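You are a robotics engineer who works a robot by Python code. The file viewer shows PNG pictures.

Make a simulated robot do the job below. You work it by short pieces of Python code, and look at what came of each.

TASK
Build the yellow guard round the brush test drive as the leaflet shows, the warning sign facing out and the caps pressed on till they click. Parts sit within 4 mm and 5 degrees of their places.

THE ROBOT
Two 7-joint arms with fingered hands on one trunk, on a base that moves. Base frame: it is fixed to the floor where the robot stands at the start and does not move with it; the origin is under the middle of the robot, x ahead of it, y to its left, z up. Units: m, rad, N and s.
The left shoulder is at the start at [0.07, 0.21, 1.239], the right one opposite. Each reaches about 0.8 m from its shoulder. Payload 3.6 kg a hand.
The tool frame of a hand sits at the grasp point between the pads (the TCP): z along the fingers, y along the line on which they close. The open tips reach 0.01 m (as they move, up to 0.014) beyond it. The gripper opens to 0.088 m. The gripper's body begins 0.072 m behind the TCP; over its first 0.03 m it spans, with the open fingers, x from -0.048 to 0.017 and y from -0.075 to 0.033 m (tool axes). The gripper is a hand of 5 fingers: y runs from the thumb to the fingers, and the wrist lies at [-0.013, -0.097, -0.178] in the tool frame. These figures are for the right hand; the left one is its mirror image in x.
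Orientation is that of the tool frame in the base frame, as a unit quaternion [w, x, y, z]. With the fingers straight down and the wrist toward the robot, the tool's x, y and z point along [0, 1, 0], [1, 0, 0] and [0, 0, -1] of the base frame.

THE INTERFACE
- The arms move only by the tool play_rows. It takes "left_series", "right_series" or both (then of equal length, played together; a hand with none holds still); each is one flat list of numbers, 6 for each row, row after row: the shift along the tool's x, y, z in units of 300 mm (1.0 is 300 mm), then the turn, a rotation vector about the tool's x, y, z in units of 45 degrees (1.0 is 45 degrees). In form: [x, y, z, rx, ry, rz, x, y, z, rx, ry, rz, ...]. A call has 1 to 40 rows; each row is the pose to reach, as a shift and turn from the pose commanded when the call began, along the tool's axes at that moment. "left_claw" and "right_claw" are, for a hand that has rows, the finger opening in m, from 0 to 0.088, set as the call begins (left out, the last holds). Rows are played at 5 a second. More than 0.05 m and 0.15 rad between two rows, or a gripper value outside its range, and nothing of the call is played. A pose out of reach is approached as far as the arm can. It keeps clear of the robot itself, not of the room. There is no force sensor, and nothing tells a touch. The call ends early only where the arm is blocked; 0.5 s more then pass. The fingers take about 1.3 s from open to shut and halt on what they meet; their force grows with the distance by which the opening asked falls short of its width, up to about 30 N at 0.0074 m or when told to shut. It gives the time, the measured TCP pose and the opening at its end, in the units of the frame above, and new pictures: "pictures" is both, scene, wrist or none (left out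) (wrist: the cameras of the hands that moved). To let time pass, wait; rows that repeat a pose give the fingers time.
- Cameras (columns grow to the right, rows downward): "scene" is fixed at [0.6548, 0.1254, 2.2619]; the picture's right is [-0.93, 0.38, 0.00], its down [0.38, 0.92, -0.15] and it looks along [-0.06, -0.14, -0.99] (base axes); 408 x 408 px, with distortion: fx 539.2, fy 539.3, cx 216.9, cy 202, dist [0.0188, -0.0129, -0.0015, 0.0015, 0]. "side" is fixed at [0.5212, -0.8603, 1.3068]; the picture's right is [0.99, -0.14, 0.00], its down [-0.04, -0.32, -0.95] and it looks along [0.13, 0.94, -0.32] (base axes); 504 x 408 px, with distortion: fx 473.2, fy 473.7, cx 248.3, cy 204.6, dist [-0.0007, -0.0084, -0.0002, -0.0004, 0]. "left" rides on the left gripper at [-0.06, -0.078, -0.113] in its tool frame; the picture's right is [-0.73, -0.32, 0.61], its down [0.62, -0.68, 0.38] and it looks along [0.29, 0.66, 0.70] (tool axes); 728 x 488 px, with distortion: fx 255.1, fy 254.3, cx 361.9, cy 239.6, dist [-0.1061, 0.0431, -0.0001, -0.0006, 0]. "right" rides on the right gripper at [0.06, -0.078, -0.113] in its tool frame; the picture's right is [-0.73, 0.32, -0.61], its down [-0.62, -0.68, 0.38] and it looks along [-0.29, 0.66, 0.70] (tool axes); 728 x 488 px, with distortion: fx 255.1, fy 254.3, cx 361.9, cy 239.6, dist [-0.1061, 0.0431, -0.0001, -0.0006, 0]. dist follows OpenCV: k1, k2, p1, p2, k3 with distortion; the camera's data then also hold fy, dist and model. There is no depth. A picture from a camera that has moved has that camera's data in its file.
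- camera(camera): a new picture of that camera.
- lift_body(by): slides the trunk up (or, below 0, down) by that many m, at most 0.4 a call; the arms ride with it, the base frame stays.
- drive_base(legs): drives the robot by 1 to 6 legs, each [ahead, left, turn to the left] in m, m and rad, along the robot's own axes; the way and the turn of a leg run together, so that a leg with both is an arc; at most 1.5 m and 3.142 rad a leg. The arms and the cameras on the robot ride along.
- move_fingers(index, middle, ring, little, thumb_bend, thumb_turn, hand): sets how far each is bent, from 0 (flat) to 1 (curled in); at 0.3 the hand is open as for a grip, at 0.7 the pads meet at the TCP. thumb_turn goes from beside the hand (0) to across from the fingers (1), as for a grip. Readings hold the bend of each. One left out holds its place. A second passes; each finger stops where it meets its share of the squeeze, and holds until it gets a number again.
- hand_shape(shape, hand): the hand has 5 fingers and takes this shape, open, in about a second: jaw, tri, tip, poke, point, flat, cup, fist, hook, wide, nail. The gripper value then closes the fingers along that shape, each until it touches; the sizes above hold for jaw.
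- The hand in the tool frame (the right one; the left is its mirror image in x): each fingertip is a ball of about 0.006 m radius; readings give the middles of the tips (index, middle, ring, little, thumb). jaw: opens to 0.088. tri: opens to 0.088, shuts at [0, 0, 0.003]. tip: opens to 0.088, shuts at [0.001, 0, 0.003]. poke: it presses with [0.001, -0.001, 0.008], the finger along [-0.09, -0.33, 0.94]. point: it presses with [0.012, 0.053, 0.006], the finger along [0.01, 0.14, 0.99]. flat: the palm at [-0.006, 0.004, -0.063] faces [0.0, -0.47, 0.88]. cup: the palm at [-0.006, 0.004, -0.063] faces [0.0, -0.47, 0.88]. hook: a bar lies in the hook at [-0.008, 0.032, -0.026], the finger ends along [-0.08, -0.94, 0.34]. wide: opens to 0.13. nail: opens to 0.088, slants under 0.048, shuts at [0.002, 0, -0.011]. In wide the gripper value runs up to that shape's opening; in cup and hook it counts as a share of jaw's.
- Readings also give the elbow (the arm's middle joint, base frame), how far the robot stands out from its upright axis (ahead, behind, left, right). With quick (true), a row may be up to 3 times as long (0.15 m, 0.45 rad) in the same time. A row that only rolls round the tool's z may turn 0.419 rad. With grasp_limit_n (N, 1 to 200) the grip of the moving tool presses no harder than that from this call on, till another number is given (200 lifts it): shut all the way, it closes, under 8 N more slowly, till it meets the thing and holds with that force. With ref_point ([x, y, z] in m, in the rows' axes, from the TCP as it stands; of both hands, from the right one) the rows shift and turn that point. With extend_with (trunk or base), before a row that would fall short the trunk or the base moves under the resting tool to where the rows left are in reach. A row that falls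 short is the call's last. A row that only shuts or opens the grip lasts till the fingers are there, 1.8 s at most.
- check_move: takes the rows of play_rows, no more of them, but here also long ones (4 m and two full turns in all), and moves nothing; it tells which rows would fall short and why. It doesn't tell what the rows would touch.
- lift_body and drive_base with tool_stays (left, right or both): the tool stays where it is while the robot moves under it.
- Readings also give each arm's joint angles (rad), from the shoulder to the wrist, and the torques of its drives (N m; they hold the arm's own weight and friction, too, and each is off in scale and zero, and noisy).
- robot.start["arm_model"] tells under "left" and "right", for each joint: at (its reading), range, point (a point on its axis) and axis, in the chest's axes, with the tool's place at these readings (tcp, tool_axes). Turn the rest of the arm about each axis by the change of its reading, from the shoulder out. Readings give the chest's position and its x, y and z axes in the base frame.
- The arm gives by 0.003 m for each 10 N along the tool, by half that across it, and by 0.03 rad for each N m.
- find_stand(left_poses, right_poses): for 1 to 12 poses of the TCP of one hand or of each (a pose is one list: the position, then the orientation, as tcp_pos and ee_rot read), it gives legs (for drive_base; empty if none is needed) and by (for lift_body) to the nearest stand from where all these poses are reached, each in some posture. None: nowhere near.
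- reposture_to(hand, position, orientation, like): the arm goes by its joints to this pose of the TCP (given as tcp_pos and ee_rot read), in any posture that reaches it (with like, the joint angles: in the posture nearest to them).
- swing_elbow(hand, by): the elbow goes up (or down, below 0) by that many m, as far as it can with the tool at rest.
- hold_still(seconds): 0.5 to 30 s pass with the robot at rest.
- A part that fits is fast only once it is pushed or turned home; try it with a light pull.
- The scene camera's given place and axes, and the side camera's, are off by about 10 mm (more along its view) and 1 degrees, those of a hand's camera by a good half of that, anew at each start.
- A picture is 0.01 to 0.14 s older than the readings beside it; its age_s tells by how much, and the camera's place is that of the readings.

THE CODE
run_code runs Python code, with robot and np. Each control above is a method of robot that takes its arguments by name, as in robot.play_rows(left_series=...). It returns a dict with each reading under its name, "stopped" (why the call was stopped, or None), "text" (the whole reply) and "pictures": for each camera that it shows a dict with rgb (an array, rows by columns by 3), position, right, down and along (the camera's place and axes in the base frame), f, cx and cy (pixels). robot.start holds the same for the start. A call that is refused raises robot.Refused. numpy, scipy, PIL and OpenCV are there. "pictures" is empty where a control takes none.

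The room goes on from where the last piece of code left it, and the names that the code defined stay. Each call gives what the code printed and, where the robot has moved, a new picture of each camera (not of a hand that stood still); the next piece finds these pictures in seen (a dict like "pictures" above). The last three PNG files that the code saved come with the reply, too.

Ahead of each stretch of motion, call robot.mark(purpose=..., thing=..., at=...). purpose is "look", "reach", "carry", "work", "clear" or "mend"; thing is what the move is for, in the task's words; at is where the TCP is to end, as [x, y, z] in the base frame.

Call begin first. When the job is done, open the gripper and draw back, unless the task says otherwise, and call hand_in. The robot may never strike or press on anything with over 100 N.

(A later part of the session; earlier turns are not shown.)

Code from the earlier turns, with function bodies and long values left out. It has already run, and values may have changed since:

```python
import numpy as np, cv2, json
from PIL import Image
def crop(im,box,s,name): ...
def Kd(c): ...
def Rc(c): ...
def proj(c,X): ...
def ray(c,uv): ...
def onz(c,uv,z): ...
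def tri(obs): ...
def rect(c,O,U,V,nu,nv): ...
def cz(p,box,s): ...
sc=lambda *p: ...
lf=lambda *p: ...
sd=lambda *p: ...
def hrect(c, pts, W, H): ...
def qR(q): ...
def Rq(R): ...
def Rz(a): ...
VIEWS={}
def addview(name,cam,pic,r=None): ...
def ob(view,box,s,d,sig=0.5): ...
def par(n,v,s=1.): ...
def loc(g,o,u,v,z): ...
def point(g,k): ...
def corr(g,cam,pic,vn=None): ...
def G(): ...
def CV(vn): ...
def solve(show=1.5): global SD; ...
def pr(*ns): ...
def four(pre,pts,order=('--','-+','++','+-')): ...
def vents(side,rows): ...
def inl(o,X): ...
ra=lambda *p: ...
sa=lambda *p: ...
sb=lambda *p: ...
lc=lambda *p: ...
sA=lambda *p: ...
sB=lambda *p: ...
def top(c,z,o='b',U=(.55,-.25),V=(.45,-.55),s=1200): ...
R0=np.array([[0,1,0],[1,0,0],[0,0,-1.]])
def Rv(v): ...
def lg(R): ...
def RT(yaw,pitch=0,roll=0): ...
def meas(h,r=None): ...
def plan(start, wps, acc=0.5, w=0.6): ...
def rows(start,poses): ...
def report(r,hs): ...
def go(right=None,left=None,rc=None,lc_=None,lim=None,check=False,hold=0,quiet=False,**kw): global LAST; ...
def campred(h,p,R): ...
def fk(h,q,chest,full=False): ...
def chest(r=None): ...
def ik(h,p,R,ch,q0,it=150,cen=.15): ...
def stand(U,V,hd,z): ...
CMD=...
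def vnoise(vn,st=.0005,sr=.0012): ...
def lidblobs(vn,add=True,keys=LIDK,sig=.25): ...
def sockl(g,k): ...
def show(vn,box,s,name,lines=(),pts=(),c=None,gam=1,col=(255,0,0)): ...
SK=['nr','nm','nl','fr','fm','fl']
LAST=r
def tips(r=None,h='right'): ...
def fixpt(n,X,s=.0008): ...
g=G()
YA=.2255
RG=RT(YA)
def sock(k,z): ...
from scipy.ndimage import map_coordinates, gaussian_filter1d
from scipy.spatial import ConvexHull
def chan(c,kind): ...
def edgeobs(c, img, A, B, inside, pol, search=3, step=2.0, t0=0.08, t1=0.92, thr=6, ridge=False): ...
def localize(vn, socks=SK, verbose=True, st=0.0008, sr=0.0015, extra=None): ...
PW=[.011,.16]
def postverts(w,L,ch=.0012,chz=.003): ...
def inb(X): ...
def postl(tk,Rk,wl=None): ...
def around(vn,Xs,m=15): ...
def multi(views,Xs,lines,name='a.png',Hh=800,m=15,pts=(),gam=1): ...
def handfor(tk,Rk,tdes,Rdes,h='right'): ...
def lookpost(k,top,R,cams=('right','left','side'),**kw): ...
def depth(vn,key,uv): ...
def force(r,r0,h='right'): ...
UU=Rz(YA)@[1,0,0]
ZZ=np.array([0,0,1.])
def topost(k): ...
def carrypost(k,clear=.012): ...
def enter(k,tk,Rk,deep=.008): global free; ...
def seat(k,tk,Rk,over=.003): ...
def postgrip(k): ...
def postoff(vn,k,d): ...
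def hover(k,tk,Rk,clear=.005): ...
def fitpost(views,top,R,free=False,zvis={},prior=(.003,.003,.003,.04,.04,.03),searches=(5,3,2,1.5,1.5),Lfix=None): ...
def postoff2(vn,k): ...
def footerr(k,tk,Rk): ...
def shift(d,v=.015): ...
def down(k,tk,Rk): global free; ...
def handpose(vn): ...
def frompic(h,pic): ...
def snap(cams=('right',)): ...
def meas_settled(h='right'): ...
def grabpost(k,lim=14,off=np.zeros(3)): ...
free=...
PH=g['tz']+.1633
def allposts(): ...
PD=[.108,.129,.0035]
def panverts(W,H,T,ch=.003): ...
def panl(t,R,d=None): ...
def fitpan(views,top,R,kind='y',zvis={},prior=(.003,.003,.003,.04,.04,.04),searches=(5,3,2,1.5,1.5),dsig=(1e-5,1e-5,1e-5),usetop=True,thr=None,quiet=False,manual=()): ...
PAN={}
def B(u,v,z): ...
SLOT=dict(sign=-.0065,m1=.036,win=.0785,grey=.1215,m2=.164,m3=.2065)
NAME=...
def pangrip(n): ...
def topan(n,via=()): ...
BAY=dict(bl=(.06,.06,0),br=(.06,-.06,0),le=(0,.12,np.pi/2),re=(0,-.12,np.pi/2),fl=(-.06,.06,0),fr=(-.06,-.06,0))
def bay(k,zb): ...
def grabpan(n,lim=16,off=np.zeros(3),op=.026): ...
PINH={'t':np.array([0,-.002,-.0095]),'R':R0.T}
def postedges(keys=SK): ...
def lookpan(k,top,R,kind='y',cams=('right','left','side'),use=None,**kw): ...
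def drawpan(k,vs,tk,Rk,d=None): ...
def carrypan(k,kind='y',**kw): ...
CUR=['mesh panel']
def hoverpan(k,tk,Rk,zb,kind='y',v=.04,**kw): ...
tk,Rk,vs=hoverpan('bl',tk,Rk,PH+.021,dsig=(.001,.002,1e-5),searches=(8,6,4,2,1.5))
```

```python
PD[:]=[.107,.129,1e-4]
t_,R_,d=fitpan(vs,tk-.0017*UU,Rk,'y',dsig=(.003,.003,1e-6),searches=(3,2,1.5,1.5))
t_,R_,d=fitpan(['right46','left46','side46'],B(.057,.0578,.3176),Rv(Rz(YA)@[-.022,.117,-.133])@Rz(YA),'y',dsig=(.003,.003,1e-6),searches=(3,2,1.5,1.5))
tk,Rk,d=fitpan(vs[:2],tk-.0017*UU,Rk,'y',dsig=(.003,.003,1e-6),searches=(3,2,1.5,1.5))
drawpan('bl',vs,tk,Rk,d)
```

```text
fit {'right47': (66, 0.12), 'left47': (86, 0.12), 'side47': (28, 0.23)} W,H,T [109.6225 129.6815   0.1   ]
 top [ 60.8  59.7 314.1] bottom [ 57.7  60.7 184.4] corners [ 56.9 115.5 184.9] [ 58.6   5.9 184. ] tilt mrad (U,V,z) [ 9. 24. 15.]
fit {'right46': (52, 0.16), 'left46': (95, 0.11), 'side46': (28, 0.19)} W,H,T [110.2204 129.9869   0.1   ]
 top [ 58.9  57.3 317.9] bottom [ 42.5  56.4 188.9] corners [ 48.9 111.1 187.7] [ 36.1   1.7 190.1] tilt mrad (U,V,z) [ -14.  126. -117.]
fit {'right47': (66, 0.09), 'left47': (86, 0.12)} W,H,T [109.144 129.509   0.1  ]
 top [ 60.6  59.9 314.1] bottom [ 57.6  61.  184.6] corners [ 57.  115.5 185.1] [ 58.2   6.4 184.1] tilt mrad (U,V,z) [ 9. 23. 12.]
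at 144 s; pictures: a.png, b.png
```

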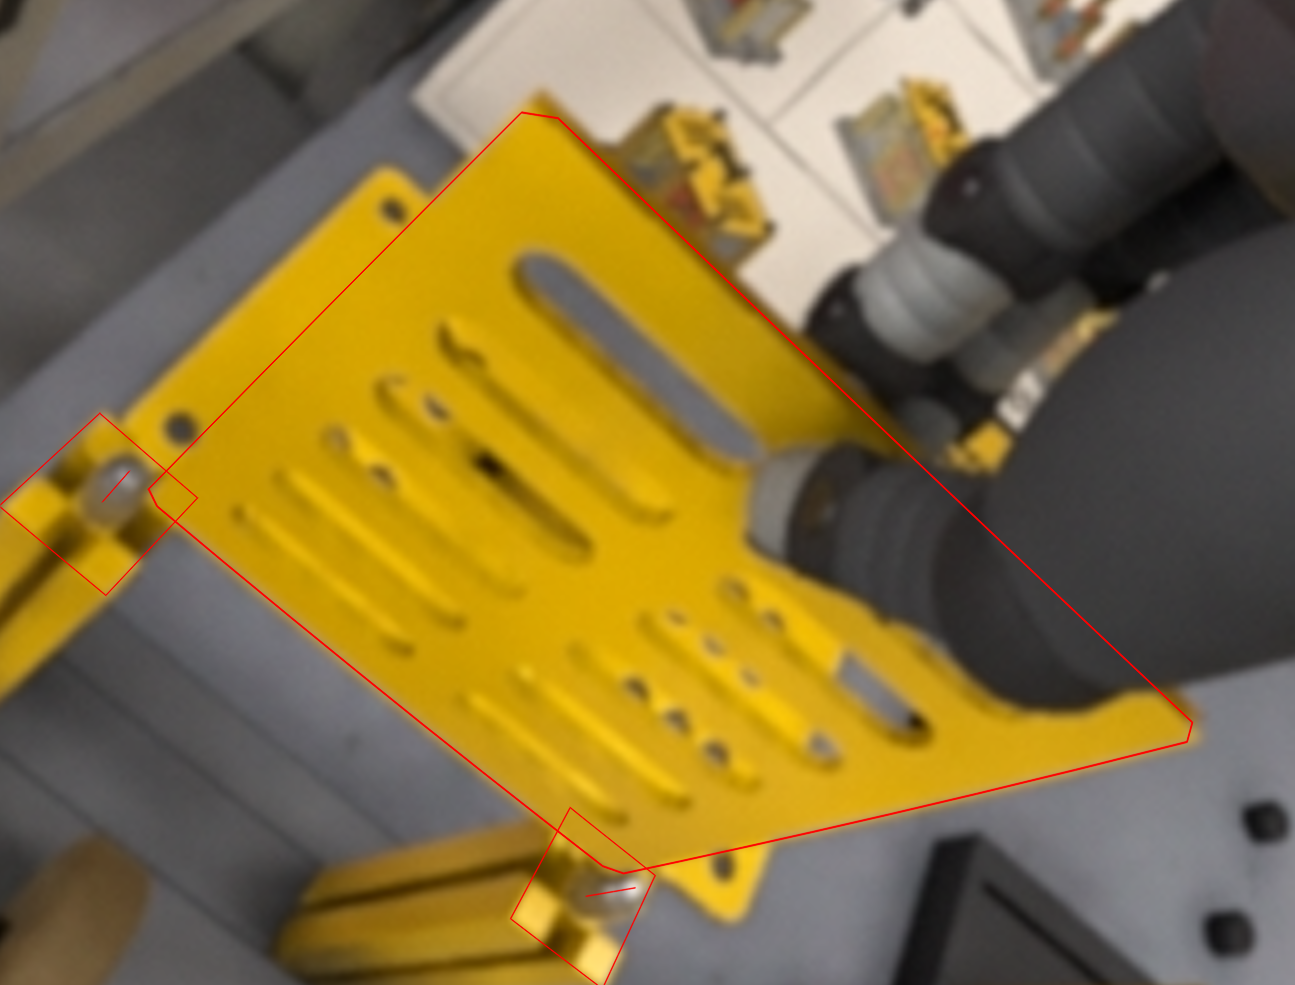

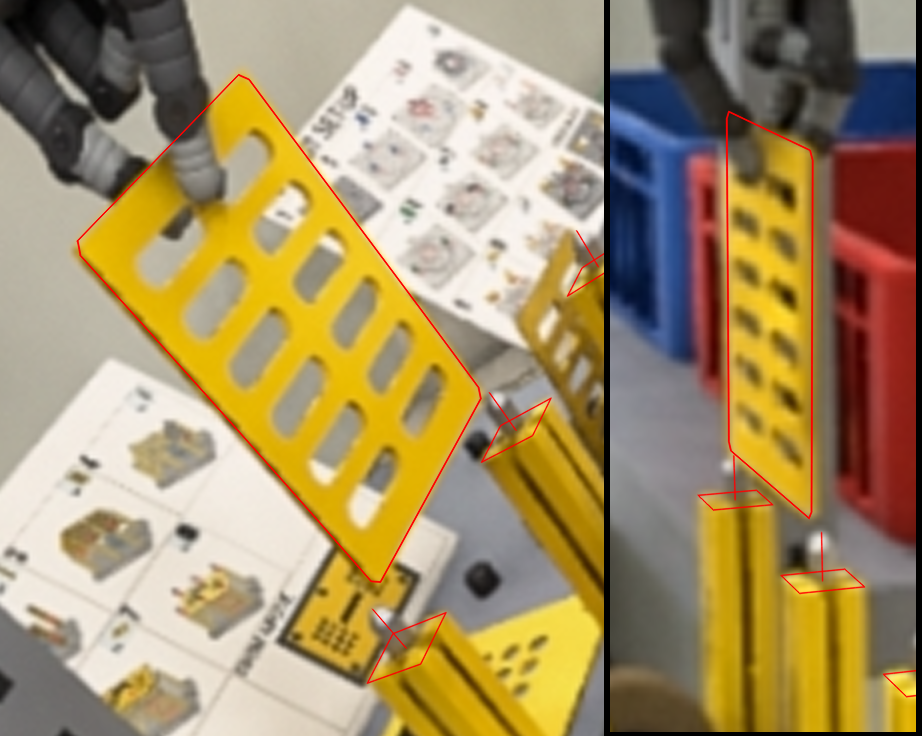

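```python
PD[:]=[.1075,.1293,.002]
tk,Rk,d=fitpan(vs,tk,Rk,'y',searches=(3,2,1.5,1.5))
def enterpan(k,tk,Rk,kind='y',deep=.012,**kw):
    global free
    free=LAST; z0=(tk+Rk@[0,0,-PD[1]])[2]
    top,Rp=bay(k,min(z0-.001,PH+.017)); pn,Rn=handfor(tk,Rk,top,Rp); dz=top[2]-PD[1]-(PH-deep)
    r=go(right=[(pn,Rn,.015),(pn-ZZ*dz,Rn,.02)]); print('force',force(r,free),'dz',np.round((meas('right')[0]-CMD['right'][0])*1e3,1))
    return lookpan(k,*bay(k,PH-deep),kind,**kw)
tk,Rk,vs=enterpan('bl',tk,Rk)
```

```text
fit {'right47': (61, 0.15), 'left47': (85, 0.14), 'side47': (27, 0.17)} W,H,T [107.4994 129.2999   1.9986]
 top [ 60.2  60.2 314. ] bottom [ 58.5  60.4 184.7] corners [ 57.7 114.1 184.8] [ 59.3   6.6 184.6] tilt mrad (U,V,z) [ 2. 13. 15.]
right pos [0.5706 0.1784 1.1213] err mm [ 0.  -0.2  0. ] rot err mrad [-1.5  4.1 -0.8] gap 0.0001 q [2.105, 0.276, -2.046, 1.799, 1.18, -1.005, 1.573] tq [12.73, 0.29, 4.37, -1.87, -0.58, 0.05, 0.14]
t 145.8 stopped None chest [0.037, 0.0512, 1.241]
force [-0.5 -0.3 -0. ] dz [ 0.  -0.2  0. ]
views ['right48', 'left48', 'side48']
right48 edges 0 other 70 med px 0.29 corr [ 0.1 -0.8 -1.   1.9  0.4 -1.2]
left48 edges 0 other 111 med px 0.09 corr [ 0.   0.4 -0.8 -1.3 -0.9 -0.3]
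fit {'right48': (61, 0.14), 'left48': (67, 0.13), 'side48': (27, 0.21)} W,H,T [107.4994 129.3      1.9991]
 top [ 61.1  58.6 280.8] bottom [ 60.   58.4 151.5] corners [ 58.8 112.1 151.5] [ 61.2   4.6 151.6] tilt mrad (U,V,z) [-2.  8. 22.]
at 146 s; pictures: scene, right, side, a.png, b.png
```

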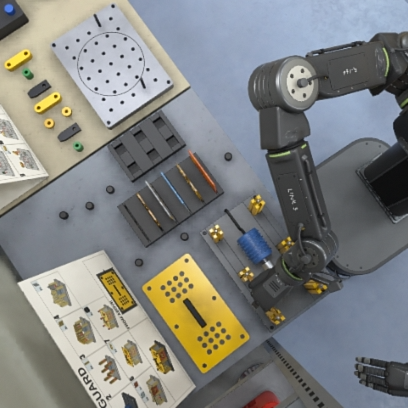

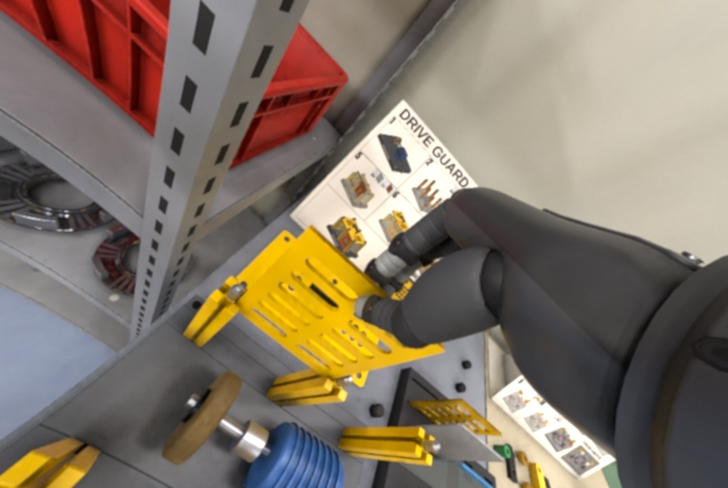

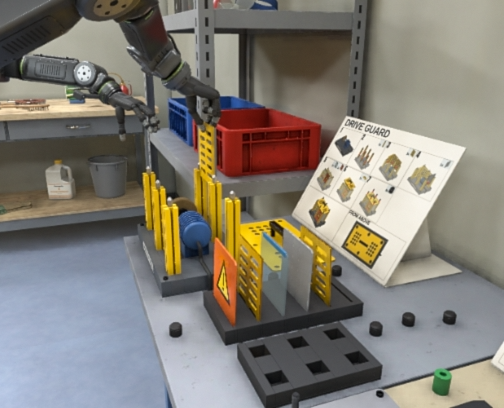

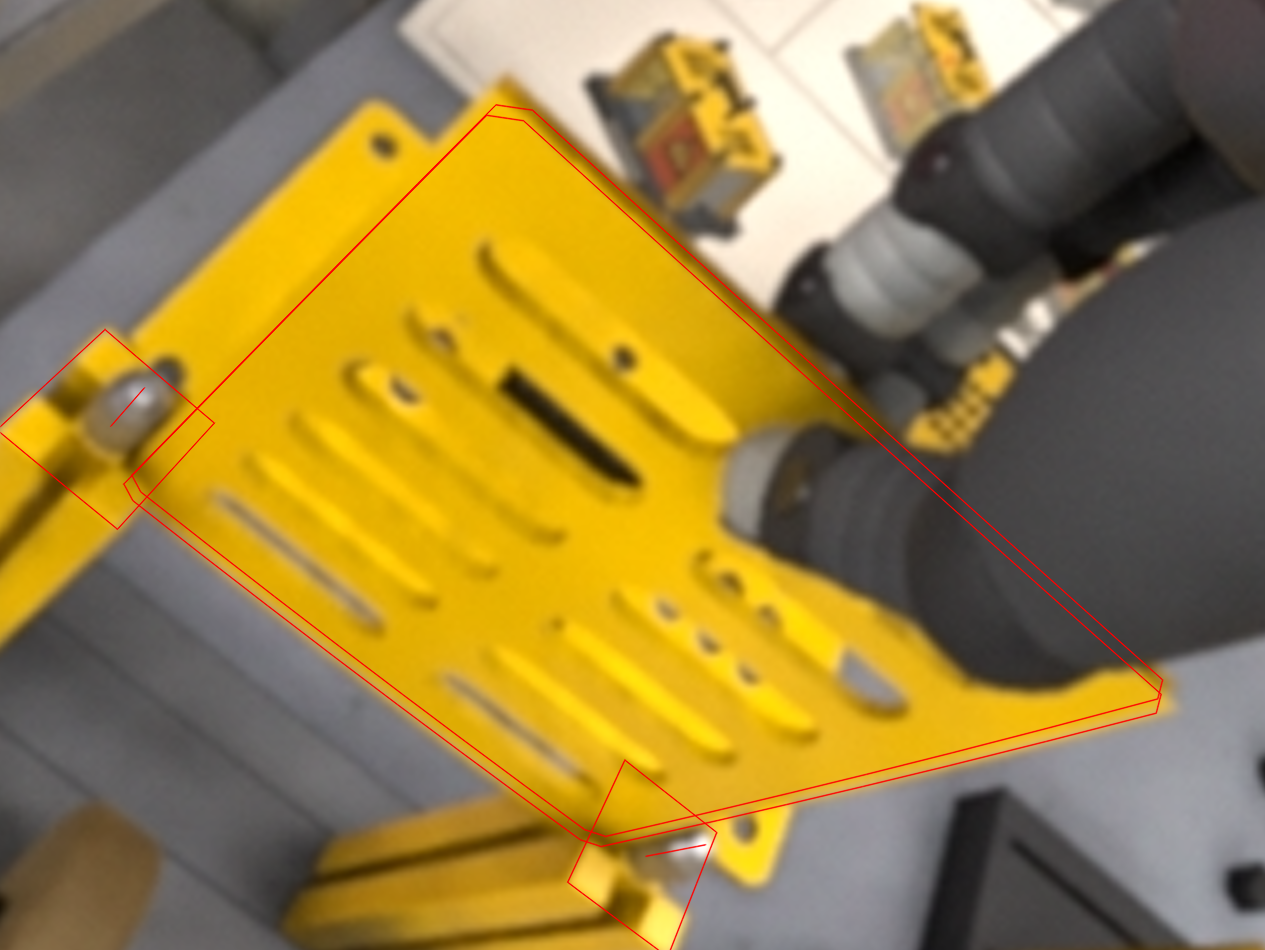

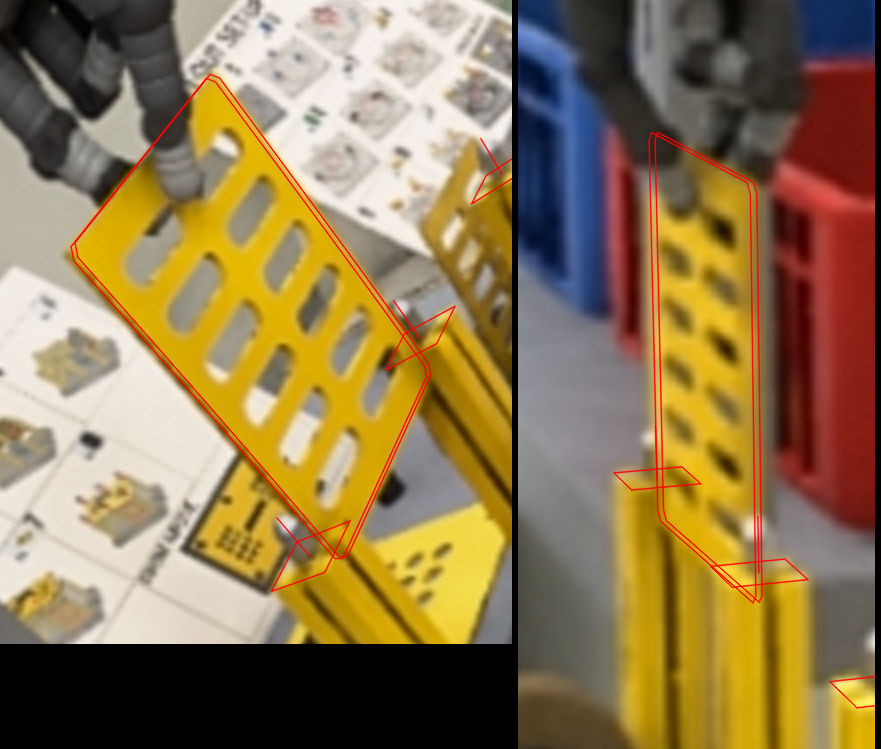

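```python
def seatpan(k,tk,Rk,kind='y',over=.0015,**kw):
    top,Rp=bay(k,g['bz']); pn,Rn=CMD['right']; d=top-tk; d[:2]*=.7
    robot.mark(purpose='work',thing=CUR[0],at=(pn+d).tolist())
    r=go(right=[(pn+d*[.6,.6,.3],Rn,.05),(pn+d+ZZ*.012,Rn,.065),(pn+d-ZZ*over,Rn,.02)]); print('force',force(r,free),'dz',np.round((meas('right')[0]-CMD['right'][0])*1e3,1))
    vs=snap(('right',)); localize(vs[0],socks=[],extra=postedges()); show(vs[0],(180,170,470,420),4,'c.png',lines=panl(top,Rp))
    if (meas('right')[0]-CMD['right'][0])[2]>.005: print('not down'); return
    robot.mark(purpose='clear',thing=CUR[0],at=(pn+d+ZZ*.08).tolist())
    r=go(right=[(pn+d-ZZ*over,Rn,.005)],rc=.04)
    return lookpan(k,top,Rp,kind,**kw)
out=seatpan('bl',tk,Rk,prior=(.001,.001,.003,.005,.005,.01))
```

```text
right pos [0.5703 0.1792 1.0017] err mm [ 0.7 -0.2  2. ] rot err mrad [ 0.2  2.9 -1.9] gap 0.0001 q [1.841, 0.23, -2.129, 1.778, 0.838, -0.995, 1.784] tq [11.06, -0.03, 3.41, -0.73, -0.02, 0.09, 0.08]
t 148.9 stopped None chest [0.0359, 0.0509, 1.2423]
force [-3.3 -1.2 -1.8] dz [ 0.7 -0.2  2. ]
views ['right49']
right49 edges 0 other 72 med px 0.28 corr [-0.9 -0.7 -1.3  1.4 -1.3 -0.4]
right pos [0.5704 0.1789 1.    ] err mm [ 0.8 -0.5  0.3] rot err mrad [-1.5  4.1 -0.8] gap 0.0401 q [1.84, 0.23, -2.131, 1.778, 0.834, -0.995, 1.785] tq [13.49, 0.11, 4.4, -1.04, -0.43, 0.0, 0.12]
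t 150.7 stopped None chest [0.0363, 0.0515, 1.2409]
views ['right50', 'left50', 'side50']
right50 edges 0 other 73 med px 0.26 corr [-1.  -0.8 -0.4  2.3 -1.1 -1.3]
left50 edges 0 other 101 med px 0.14 corr [ 0.1  0.3 -0.6 -1.4 -0.7  0.2]
fit {'right50': (30, 0.14), 'left50': (23, 0.12), 'side50': (5, 0.32)} W,H,T [107.5    129.3001   2.0001]
 top [ 59.8  60.2 161.1] bottom [59.7 60.2 31.8] corners [ 58.9 113.9  31.8] [60.4  6.4 31.8] tilt mrad (U,V,z) [ 0.  1. 14.]
at 151 s; pictures: scene, right, side, c.png, a.png, b.png
```

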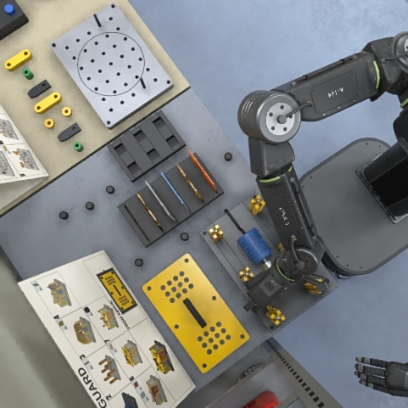

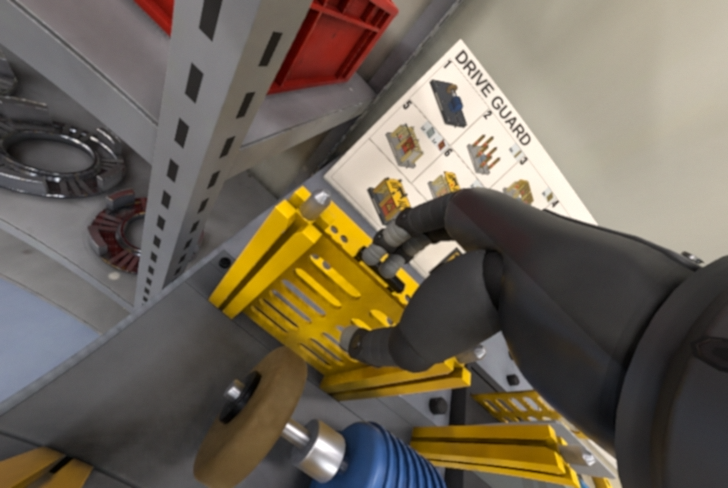

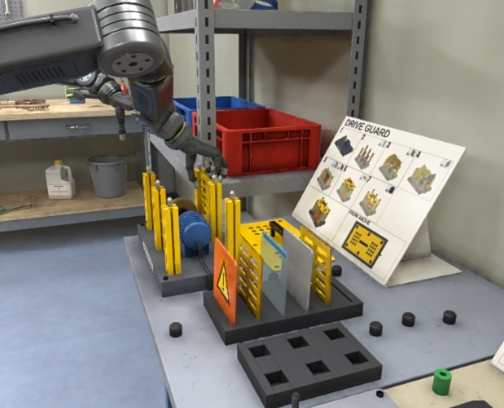

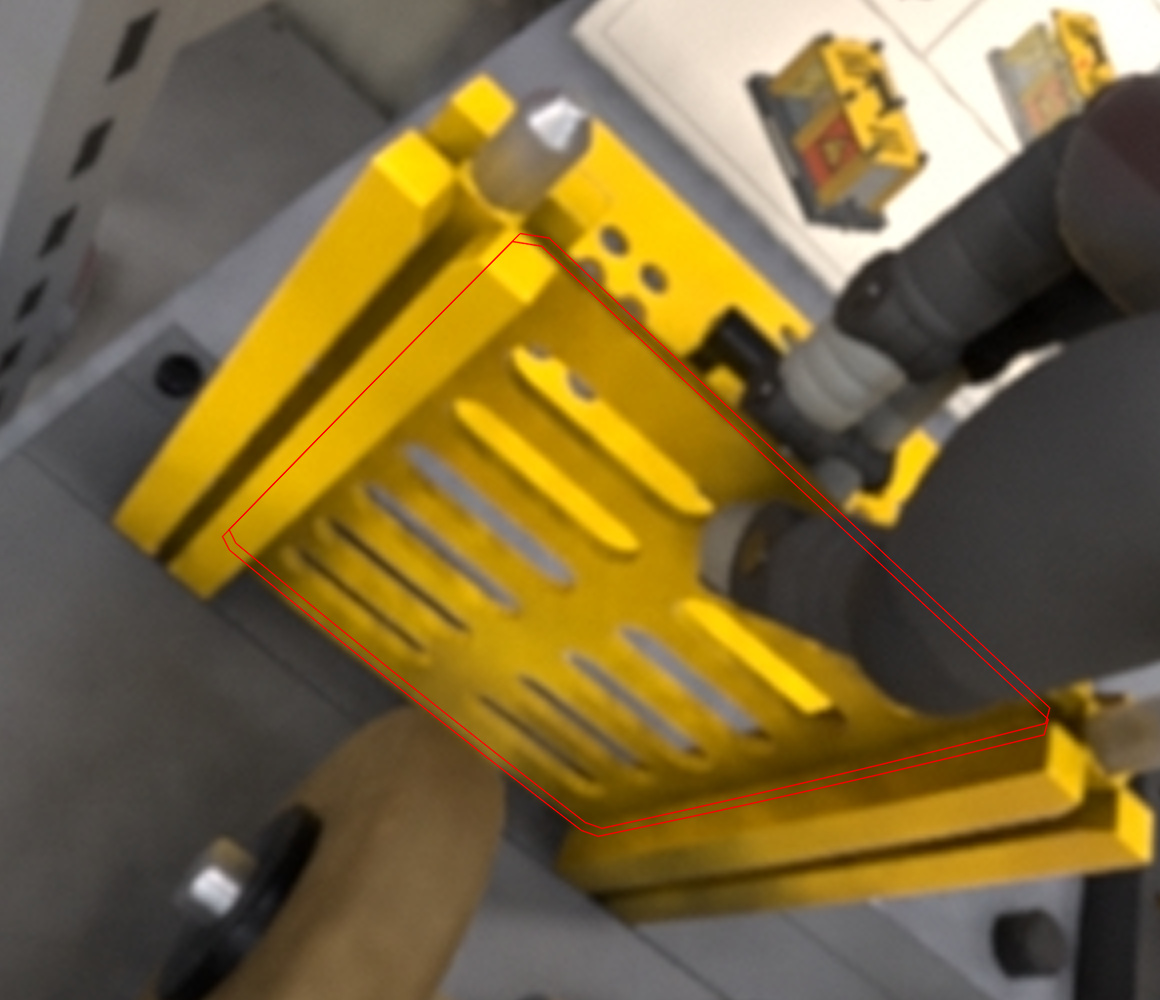

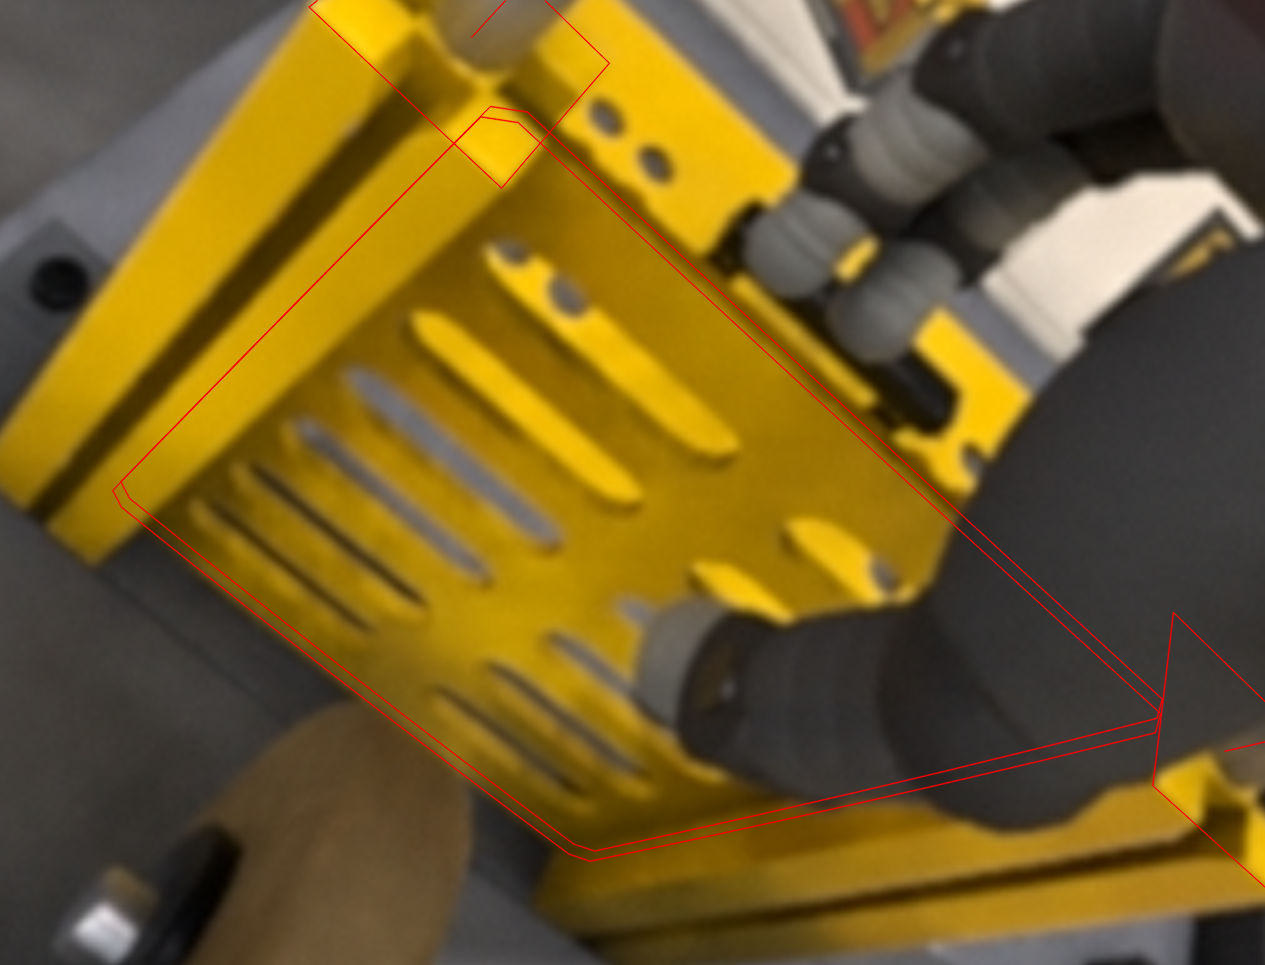

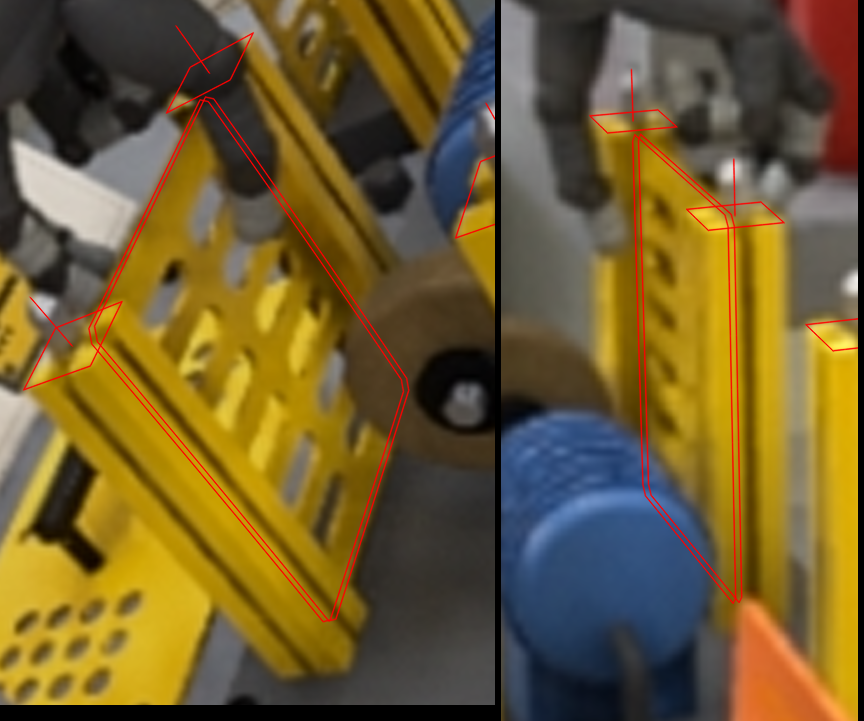

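```python
p,R=handpose('right47'); t_,R_,d=fitpan(['right47','left47','side47'],B(.0602,.0602,.314),Rz(YA),'y',searches=(3,2,1.5),quiet=True)
p,R=frompic('right',VIEWS['right47']['pic']); PINH={'t':R.T@(t_-p),'R':R.T@R_}; print(PINH['t'],lg(R0@PINH['R']))
vs=topan('m2',via=[(B(.10,-.14,.235),RG,.22,.06)])
```

```text
[-0.0009 -0.0032 -0.0106] [-0.0162  0.13   -0.1178]
16 rows every row is in reach
right fingertips at the last pose, as now bent (base frame): [[0.765, -0.111, 1.012], [0.769, -0.124, 1.012], [0.741, -0.145, 1.062], [0.742, -0.155, 1.068], [0.715, -0.129, 1.013]]
right pos [ 0.7428 -0.1236  1.0161] err mm [ 0.9 -0.2  1. ] rot err mrad [-3.8  8.1 -0.1] gap 0.0401 q [1.801, 0.801, -2.117, 1.321, 1.45, -0.684, 0.628] tq [13.73, -1.03, 4.62, -1.27, -0.17, 0.33, 0.09]
t 154.5 stopped None chest [0.037, 0.0496, 1.2409]
views ['right51']
at 155 s; pictures: scene, right, side, a.png
```

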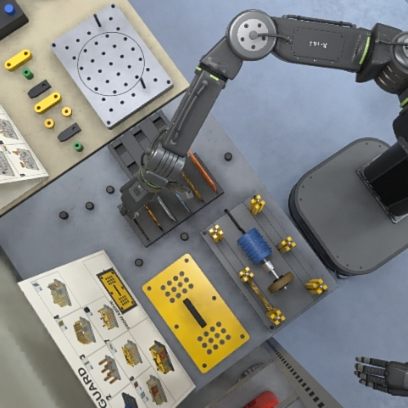

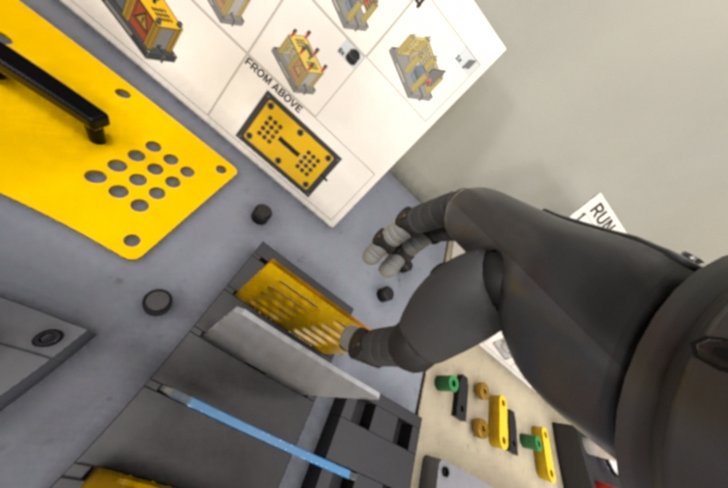

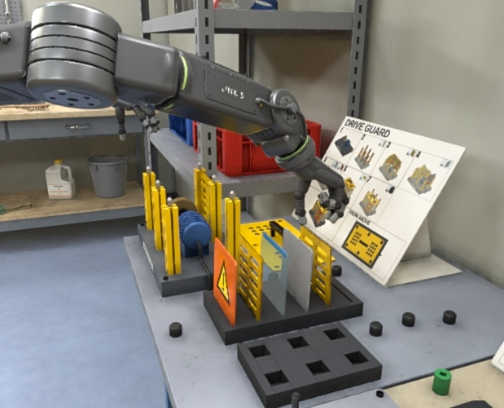

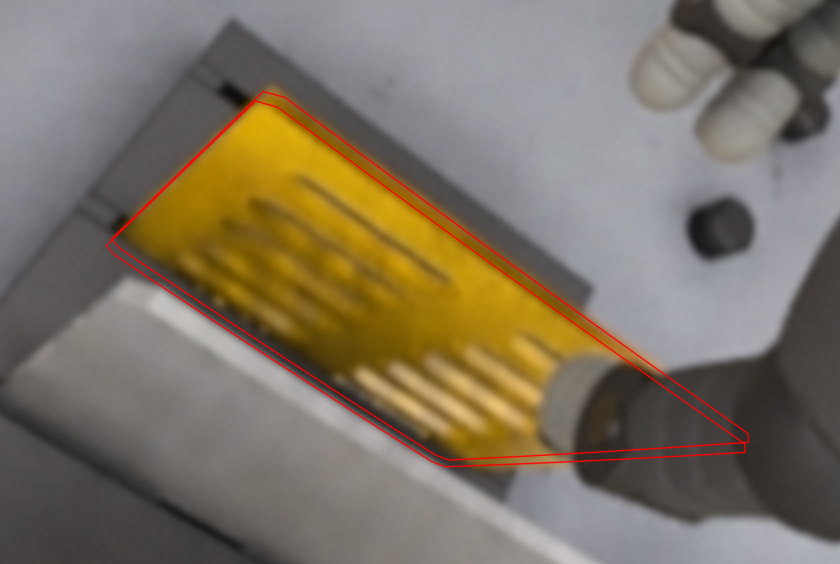

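```python
def panscore(views,tk,Rk,kind):
    n=0
    for vn in views:
        c=CV(vn); Y=chan(c,kind); W=panverts(*PD)@Rk.T+tk; und=(W-c['position'])@Rc(c); hv=ConvexHull(und[:,:2]/und[:,2:]).vertices
        for i,j in zip(hv,np.roll(hv,-1)):
            if np.linalg.norm(W[i]-W[j])<.02: continue
            for p_ in((1,) if kind in'yo' else(1,-1)):
                n+=sum(min(o[3],25 if kind in'yo' else 8) for o in edgeobs(c,Y,W[i],W[j],W.mean(0),p_,.8,step=3,thr=10 if kind in'yo' else 3))
    return n
def lookpan(k,top,R,kind='y',cams=('right','left','side'),use=None,multi_=False,**kw):
    vs=snap(cams)
    for vn in vs:
        if VIEWS[vn]['cam'] in('right','left'): localize(vn,socks=[],extra=postedges())
    vv=[v for v in vs if use is None or VIEWS[v]['cam'] in use]
    if multi_:
        best=[]
        for a in(-.11,0,.11):
            for b in(-.12,0,.12):
                try: t_,R_,d=fitpan(vv,top,R@Rv([0,a,b]),kind,quiet=True,**kw); best.append((panscore(vv,t_,R_,kind),t_,R_))
                except Exception as ex: pass
        print('scores',[int(b[0]) for b in best]); _,top,R=max(best,key=lambda b:b[0]); kw['searches']=(3,2,1.5)
    tk,Rk,d=fitpan(vv,top,R,kind,**kw)
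    drawpan(k,vs,tk,Rk,d); return tk,Rk,vs
def carrypan(k,kind='y',**kw):
    p0,R_=CMD['right']; top,Rp=bay(k,PH+.024); Rn=Rp@PINH['R'].T; pt=top-Rn@PINH['t']
    w=[(p0+[0,0,.03],R_,.05,.01),(np.r_[p0[:2],1.185],R_,.18,.04),(np.r_[pt[:2],1.185],Rn,.2,.02),(pt,Rn,.08)]
    r=go(right=w,check=True)
    if 'every row is in reach' not in r['text']: return
    robot.mark(purpose='carry',thing=CUR[0],at=(pt-ZZ*(PH+.024-g['bz'])).tolist())
    r=go(right=w); print(r['right_fingertips']); p,R=meas('right')
    return lookpan(k,p+R@PINH['t'],R@PINH['R'],kind,multi_=True,searches=(9,6,4,2),**kw)
grabpan('m2',op=.024)
if LAST['right_finger_gap']<.008: tk,Rk,vs=carrypan('br')
```

```text
right pos [ 0.7423 -0.1237  0.976 ] err mm [0.3 0.6 0.9] rot err mrad [-0.6  5.6 -0.1] gap 0.0242 q [1.714, 0.785, -2.115, 1.29, 1.391, -0.618, 0.668] tq [14.47, -1.17, 4.38, -0.75, -0.18, 0.31, 0.13]
t 156.7 stopped None chest [0.0371, 0.0497, 1.2409]
right pos [ 0.7422 -0.1234  0.976 ] err mm [0.2 0.9 0.9] rot err mrad [-0.6  5.6 -0.1] gap 0.0006 q [1.714, 0.785, -2.115, 1.29, 1.391, -0.618, 0.67] tq [13.8, -1.13, 4.46, -1.06, -0.15, 0.45, 0.13]
t 158.3 stopped None chest [0.0371, 0.0497, 1.2409]
[[0.0065, 0.0039, 0.0037], [-0.008, 0.0041, 0.003], [-0.0204, -0.0055, -0.0478], [-0.0307, -0.0072, -0.0519], [0.0004, -0.0066, 0.0021]]
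off target mm (U,V,z) [ 0.3 -0.   0.9]
views ['right52', 'side52']
17 rows every row is in reach
right fingertips at the last pose, as now bent (base frame): [[0.599, 0.069, 1.156], [0.605, 0.055, 1.156], [0.593, 0.036, 1.205], [0.595, 0.026, 1.209], [0.591, 0.058, 1.155]]
right pos [0.598  0.0609 1.1574] err mm [ 0.   0.3 -0.8] rot err mrad [ 2.1 -1.1 -0.3] gap 0.0001 q [2.15, 0.665, -2.016, 1.951, 1.21, -1.011, 1.299] tq [11.81, -1.42, 4.85, -1.58, -0.57, 0.26, 0.14]
t 162.3 stopped None chest [0.0363, 0.0488, 1.2422]
[[0.0073, 0.005, 0.003], [-0.0075, 0.0023, 0.0028], [-0.0205, -0.0038, -0.0546], [-0.0312, -0.0053, -0.059], [0.0005, -0.0064, 0.002]]
views ['right53', 'left53', 'side53']
right53 edges 0 other 78 med px 0.13 corr [ 0.1 -0.1  0.7  0.5  0.2  0.3]
left53 edges 0 other 113 med px 0.13 corr [ 0.8 -0.2 -1.4  0.1  0.6  0.2]
scores [3419, 3469, 3469, 3419, 3444, 3469, 3421, 3469, 3444]
fit {'right53': (60, 0.2), 'left53': (66, 0.39), 'side53': (25, 0.18)} W,H,T [107.5007 129.3001   2.0007]
 top [ 59.7 -57.5 316.3] bottom [ 70.7 -56.1 187.4] corners [ 72.6  -2.4 188.2] [  68.9 -109.8  186.7] tilt mrad (U,V,z) [ 12. -85. -35.]
at 162 s; pictures: scene, right, side, c.png, a.png, b.png
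```

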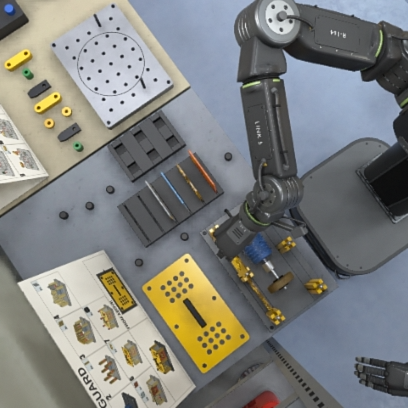

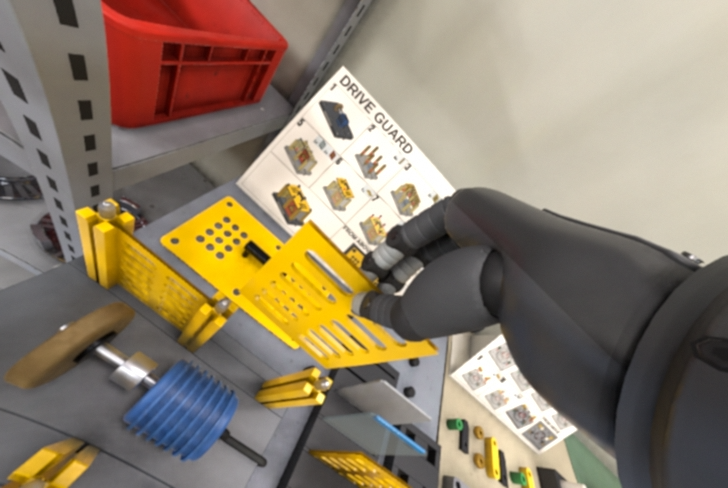

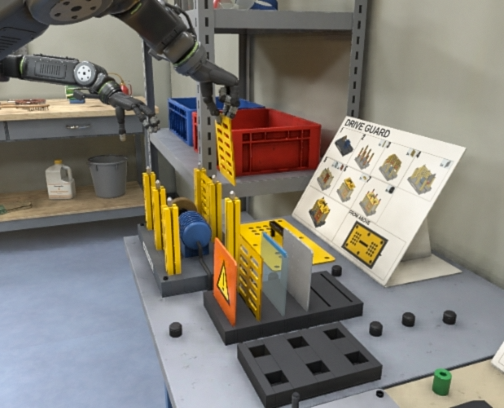

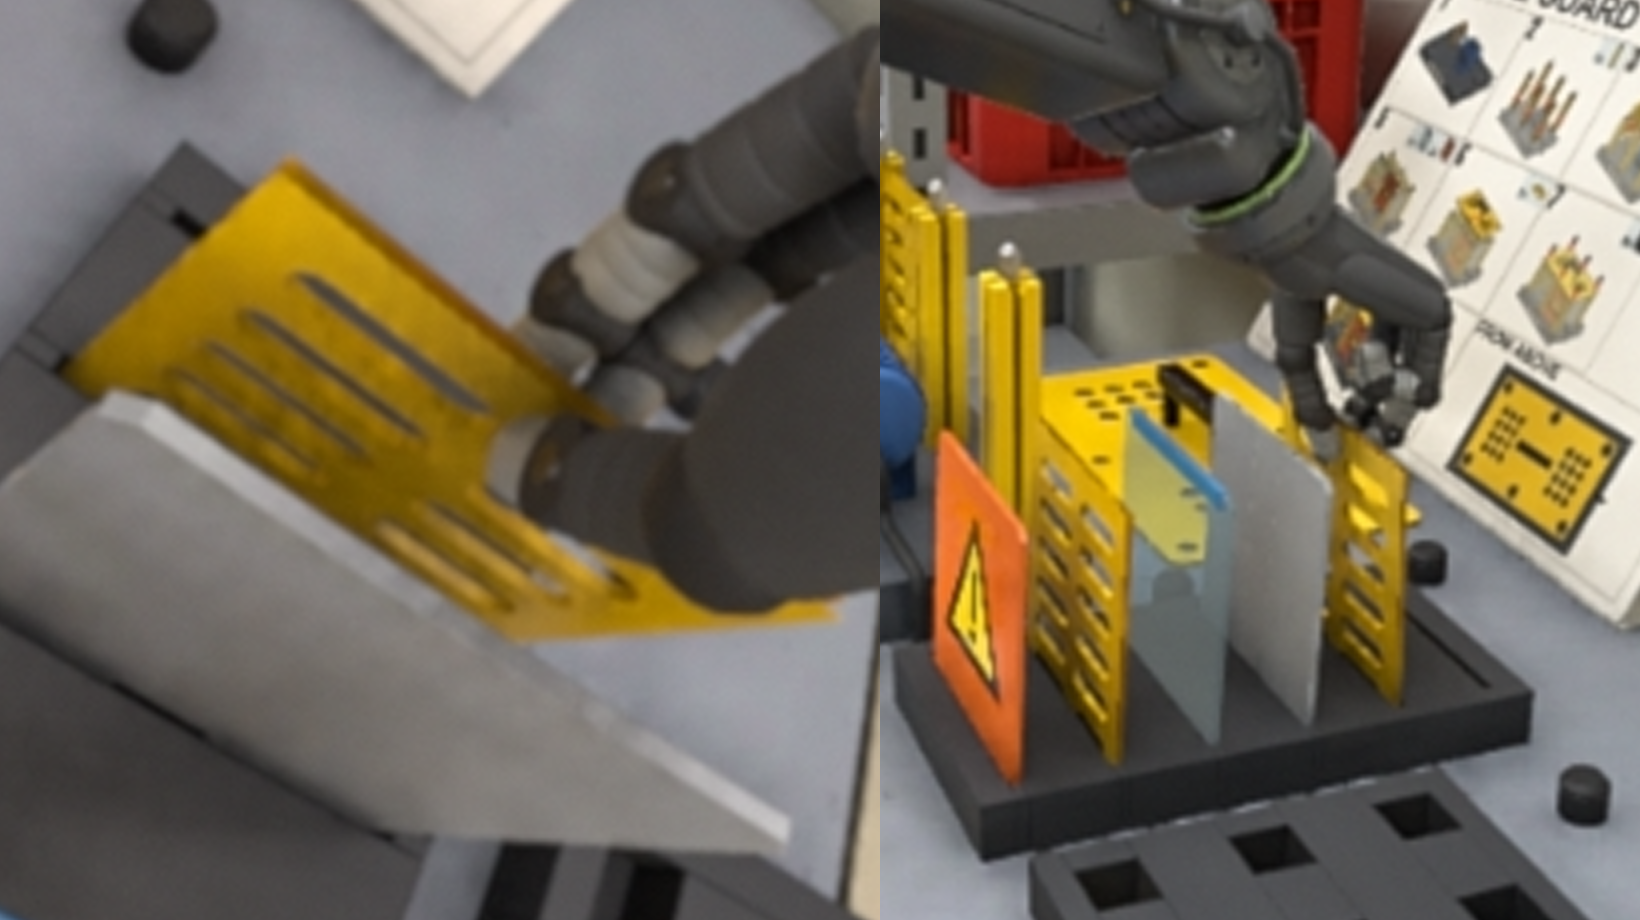

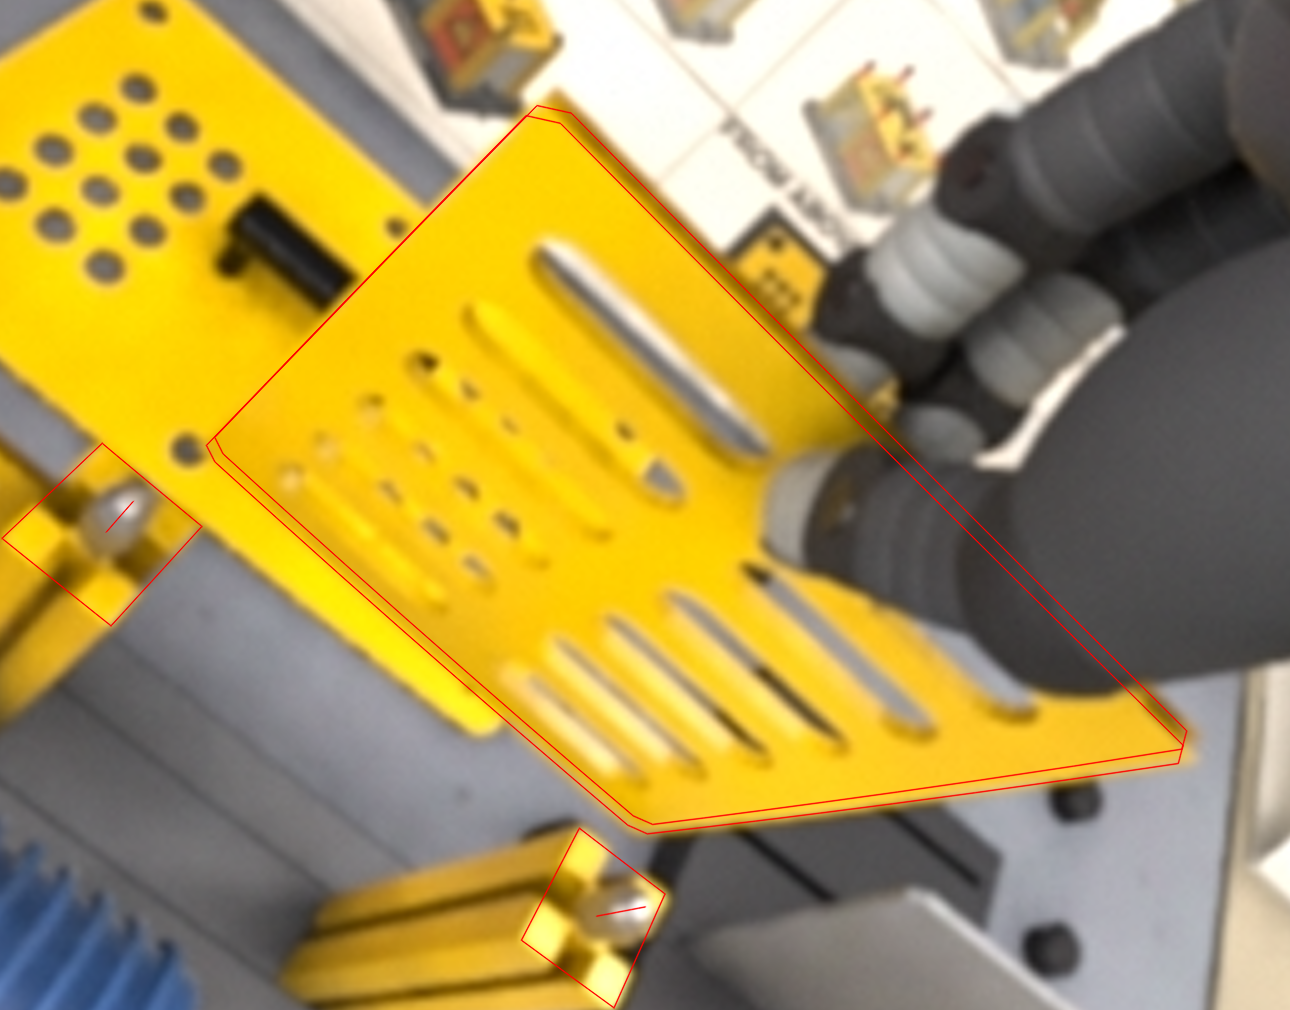

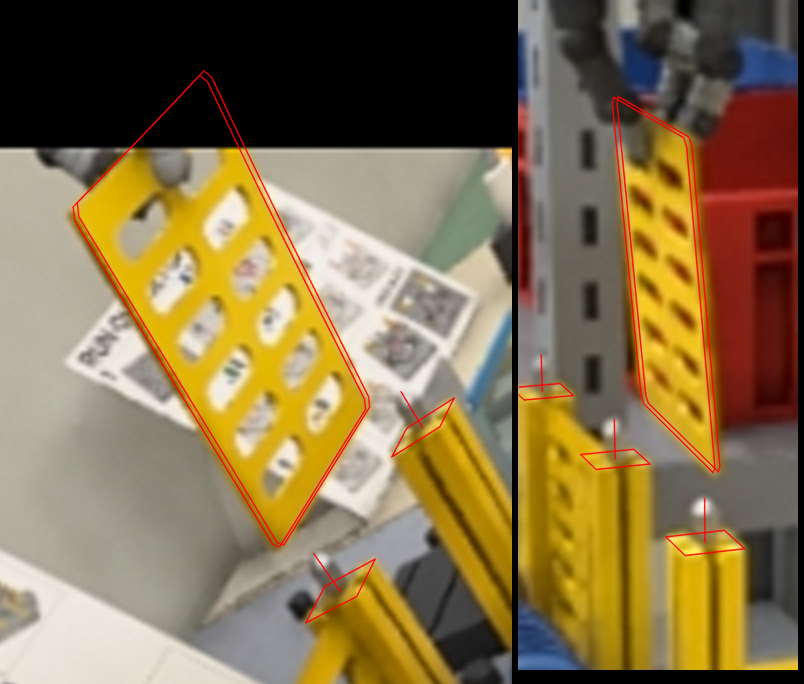

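```python
def panerr(k,tk,Rk):
    top,Rp=bay(k,0); b=tk+Rk@[0,0,-PD[1]]; e=Rp.T@(b-top); a=Rp.T@lg(Rk@Rp.T)
    print('bottom error across, along mm',np.round(e[:2]*1e3,1),'tilt',np.round(a*1e3)); return np.abs(e[:2]).max(),np.abs(a).max()
tk,Rk,vs=hoverpan('br',tk,Rk,PH+.021,searches=(6,4,2,1.5))
e,a=panerr('br',tk,Rk)
if e<.003 and a<.03: tk,Rk,vs=enterpan('br',tk,Rk)
```

```text
right pos [0.5971 0.0568 1.1545] err mm [-0.9 -1.3 -0.7] rot err mrad [ 0.8  0.5 -1.3] gap 0.0001 q [2.14, 0.663, -2.004, 1.887, 1.347, -1.007, 1.15] tq [12.84, -0.92, 4.9, -1.51, -0.41, 0.27, 0.11]
t 164.0 stopped None chest [0.0363, 0.0487, 1.2422]
[[0.0073, 0.005, 0.003], [-0.0073, 0.0016, 0.0025]] [0.0005, -0.0064, 0.002]
views ['right54', 'left54', 'side54']
right54 edges 0 other 85 med px 0.13 corr [-1.8 -1.   0.  -0.7 -0.3  0.6]
left54 edges 0 other 111 med px 0.11 corr [ 0.8 -0.2 -1.4  0.1  0.5  0.3]
fit {'right54': (72, 0.15), 'left54': (63, 0.28), 'side54': (27, 0.15)} W,H,T [107.5008 129.3002   2.0009]
 top [ 59.6 -61.7 313.3] bottom [ 60.6 -62.2 184. ] corners [ 60.6  -8.5 183.8] [  60.6 -116.   184.2] tilt mrad (U,V,z) [-4. -8. -1.]
bottom error across, along mm [ 0.6 -2.2] tilt [-4. -8. -1.]
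right pos [0.5981 0.059  1.1213] err mm [ 0.2 -0.9 -1.1] rot err mrad [ 5.3  1.6 -1.6] gap 0.0001 q [2.087, 0.653, -2.04, 1.904, 1.267, -0.963, 1.216] tq [12.78, -0.79, 4.97, -1.45, -0.45, 0.19, 0.13]
t 166.4 stopped None chest [0.0368, 0.0503, 1.2441]
force [-0.2 -0.3  0.2] dz [ 0.2 -0.9 -1.1]
views ['right55', 'left55', 'side55']
right55 edges 0 other 79 med px 0.12 corr [-0.4 -0.4 -0.2  1.  -0.5 -0.4]
left55 edges 0 other 109 med px 0.12 corr [ 0.8 -0.2 -1.4  0.1  0.7  0.4]
fit {'right55': (76, 0.16), 'left55': (60, 0.29), 'side55': (18, 0.3)} W,H,T [107.5005 129.2999   2.0003]
 top [ 60.9 -60.3 280. ] bottom [ 60.1 -59.7 150.7] corners [ 59.7  -6.  150.9] [  60.6 -113.4  150.4] tilt mrad (U,V,z) [5. 6. 9.]
at 166 s; pictures: scene, right, side, a.png, b.png
```

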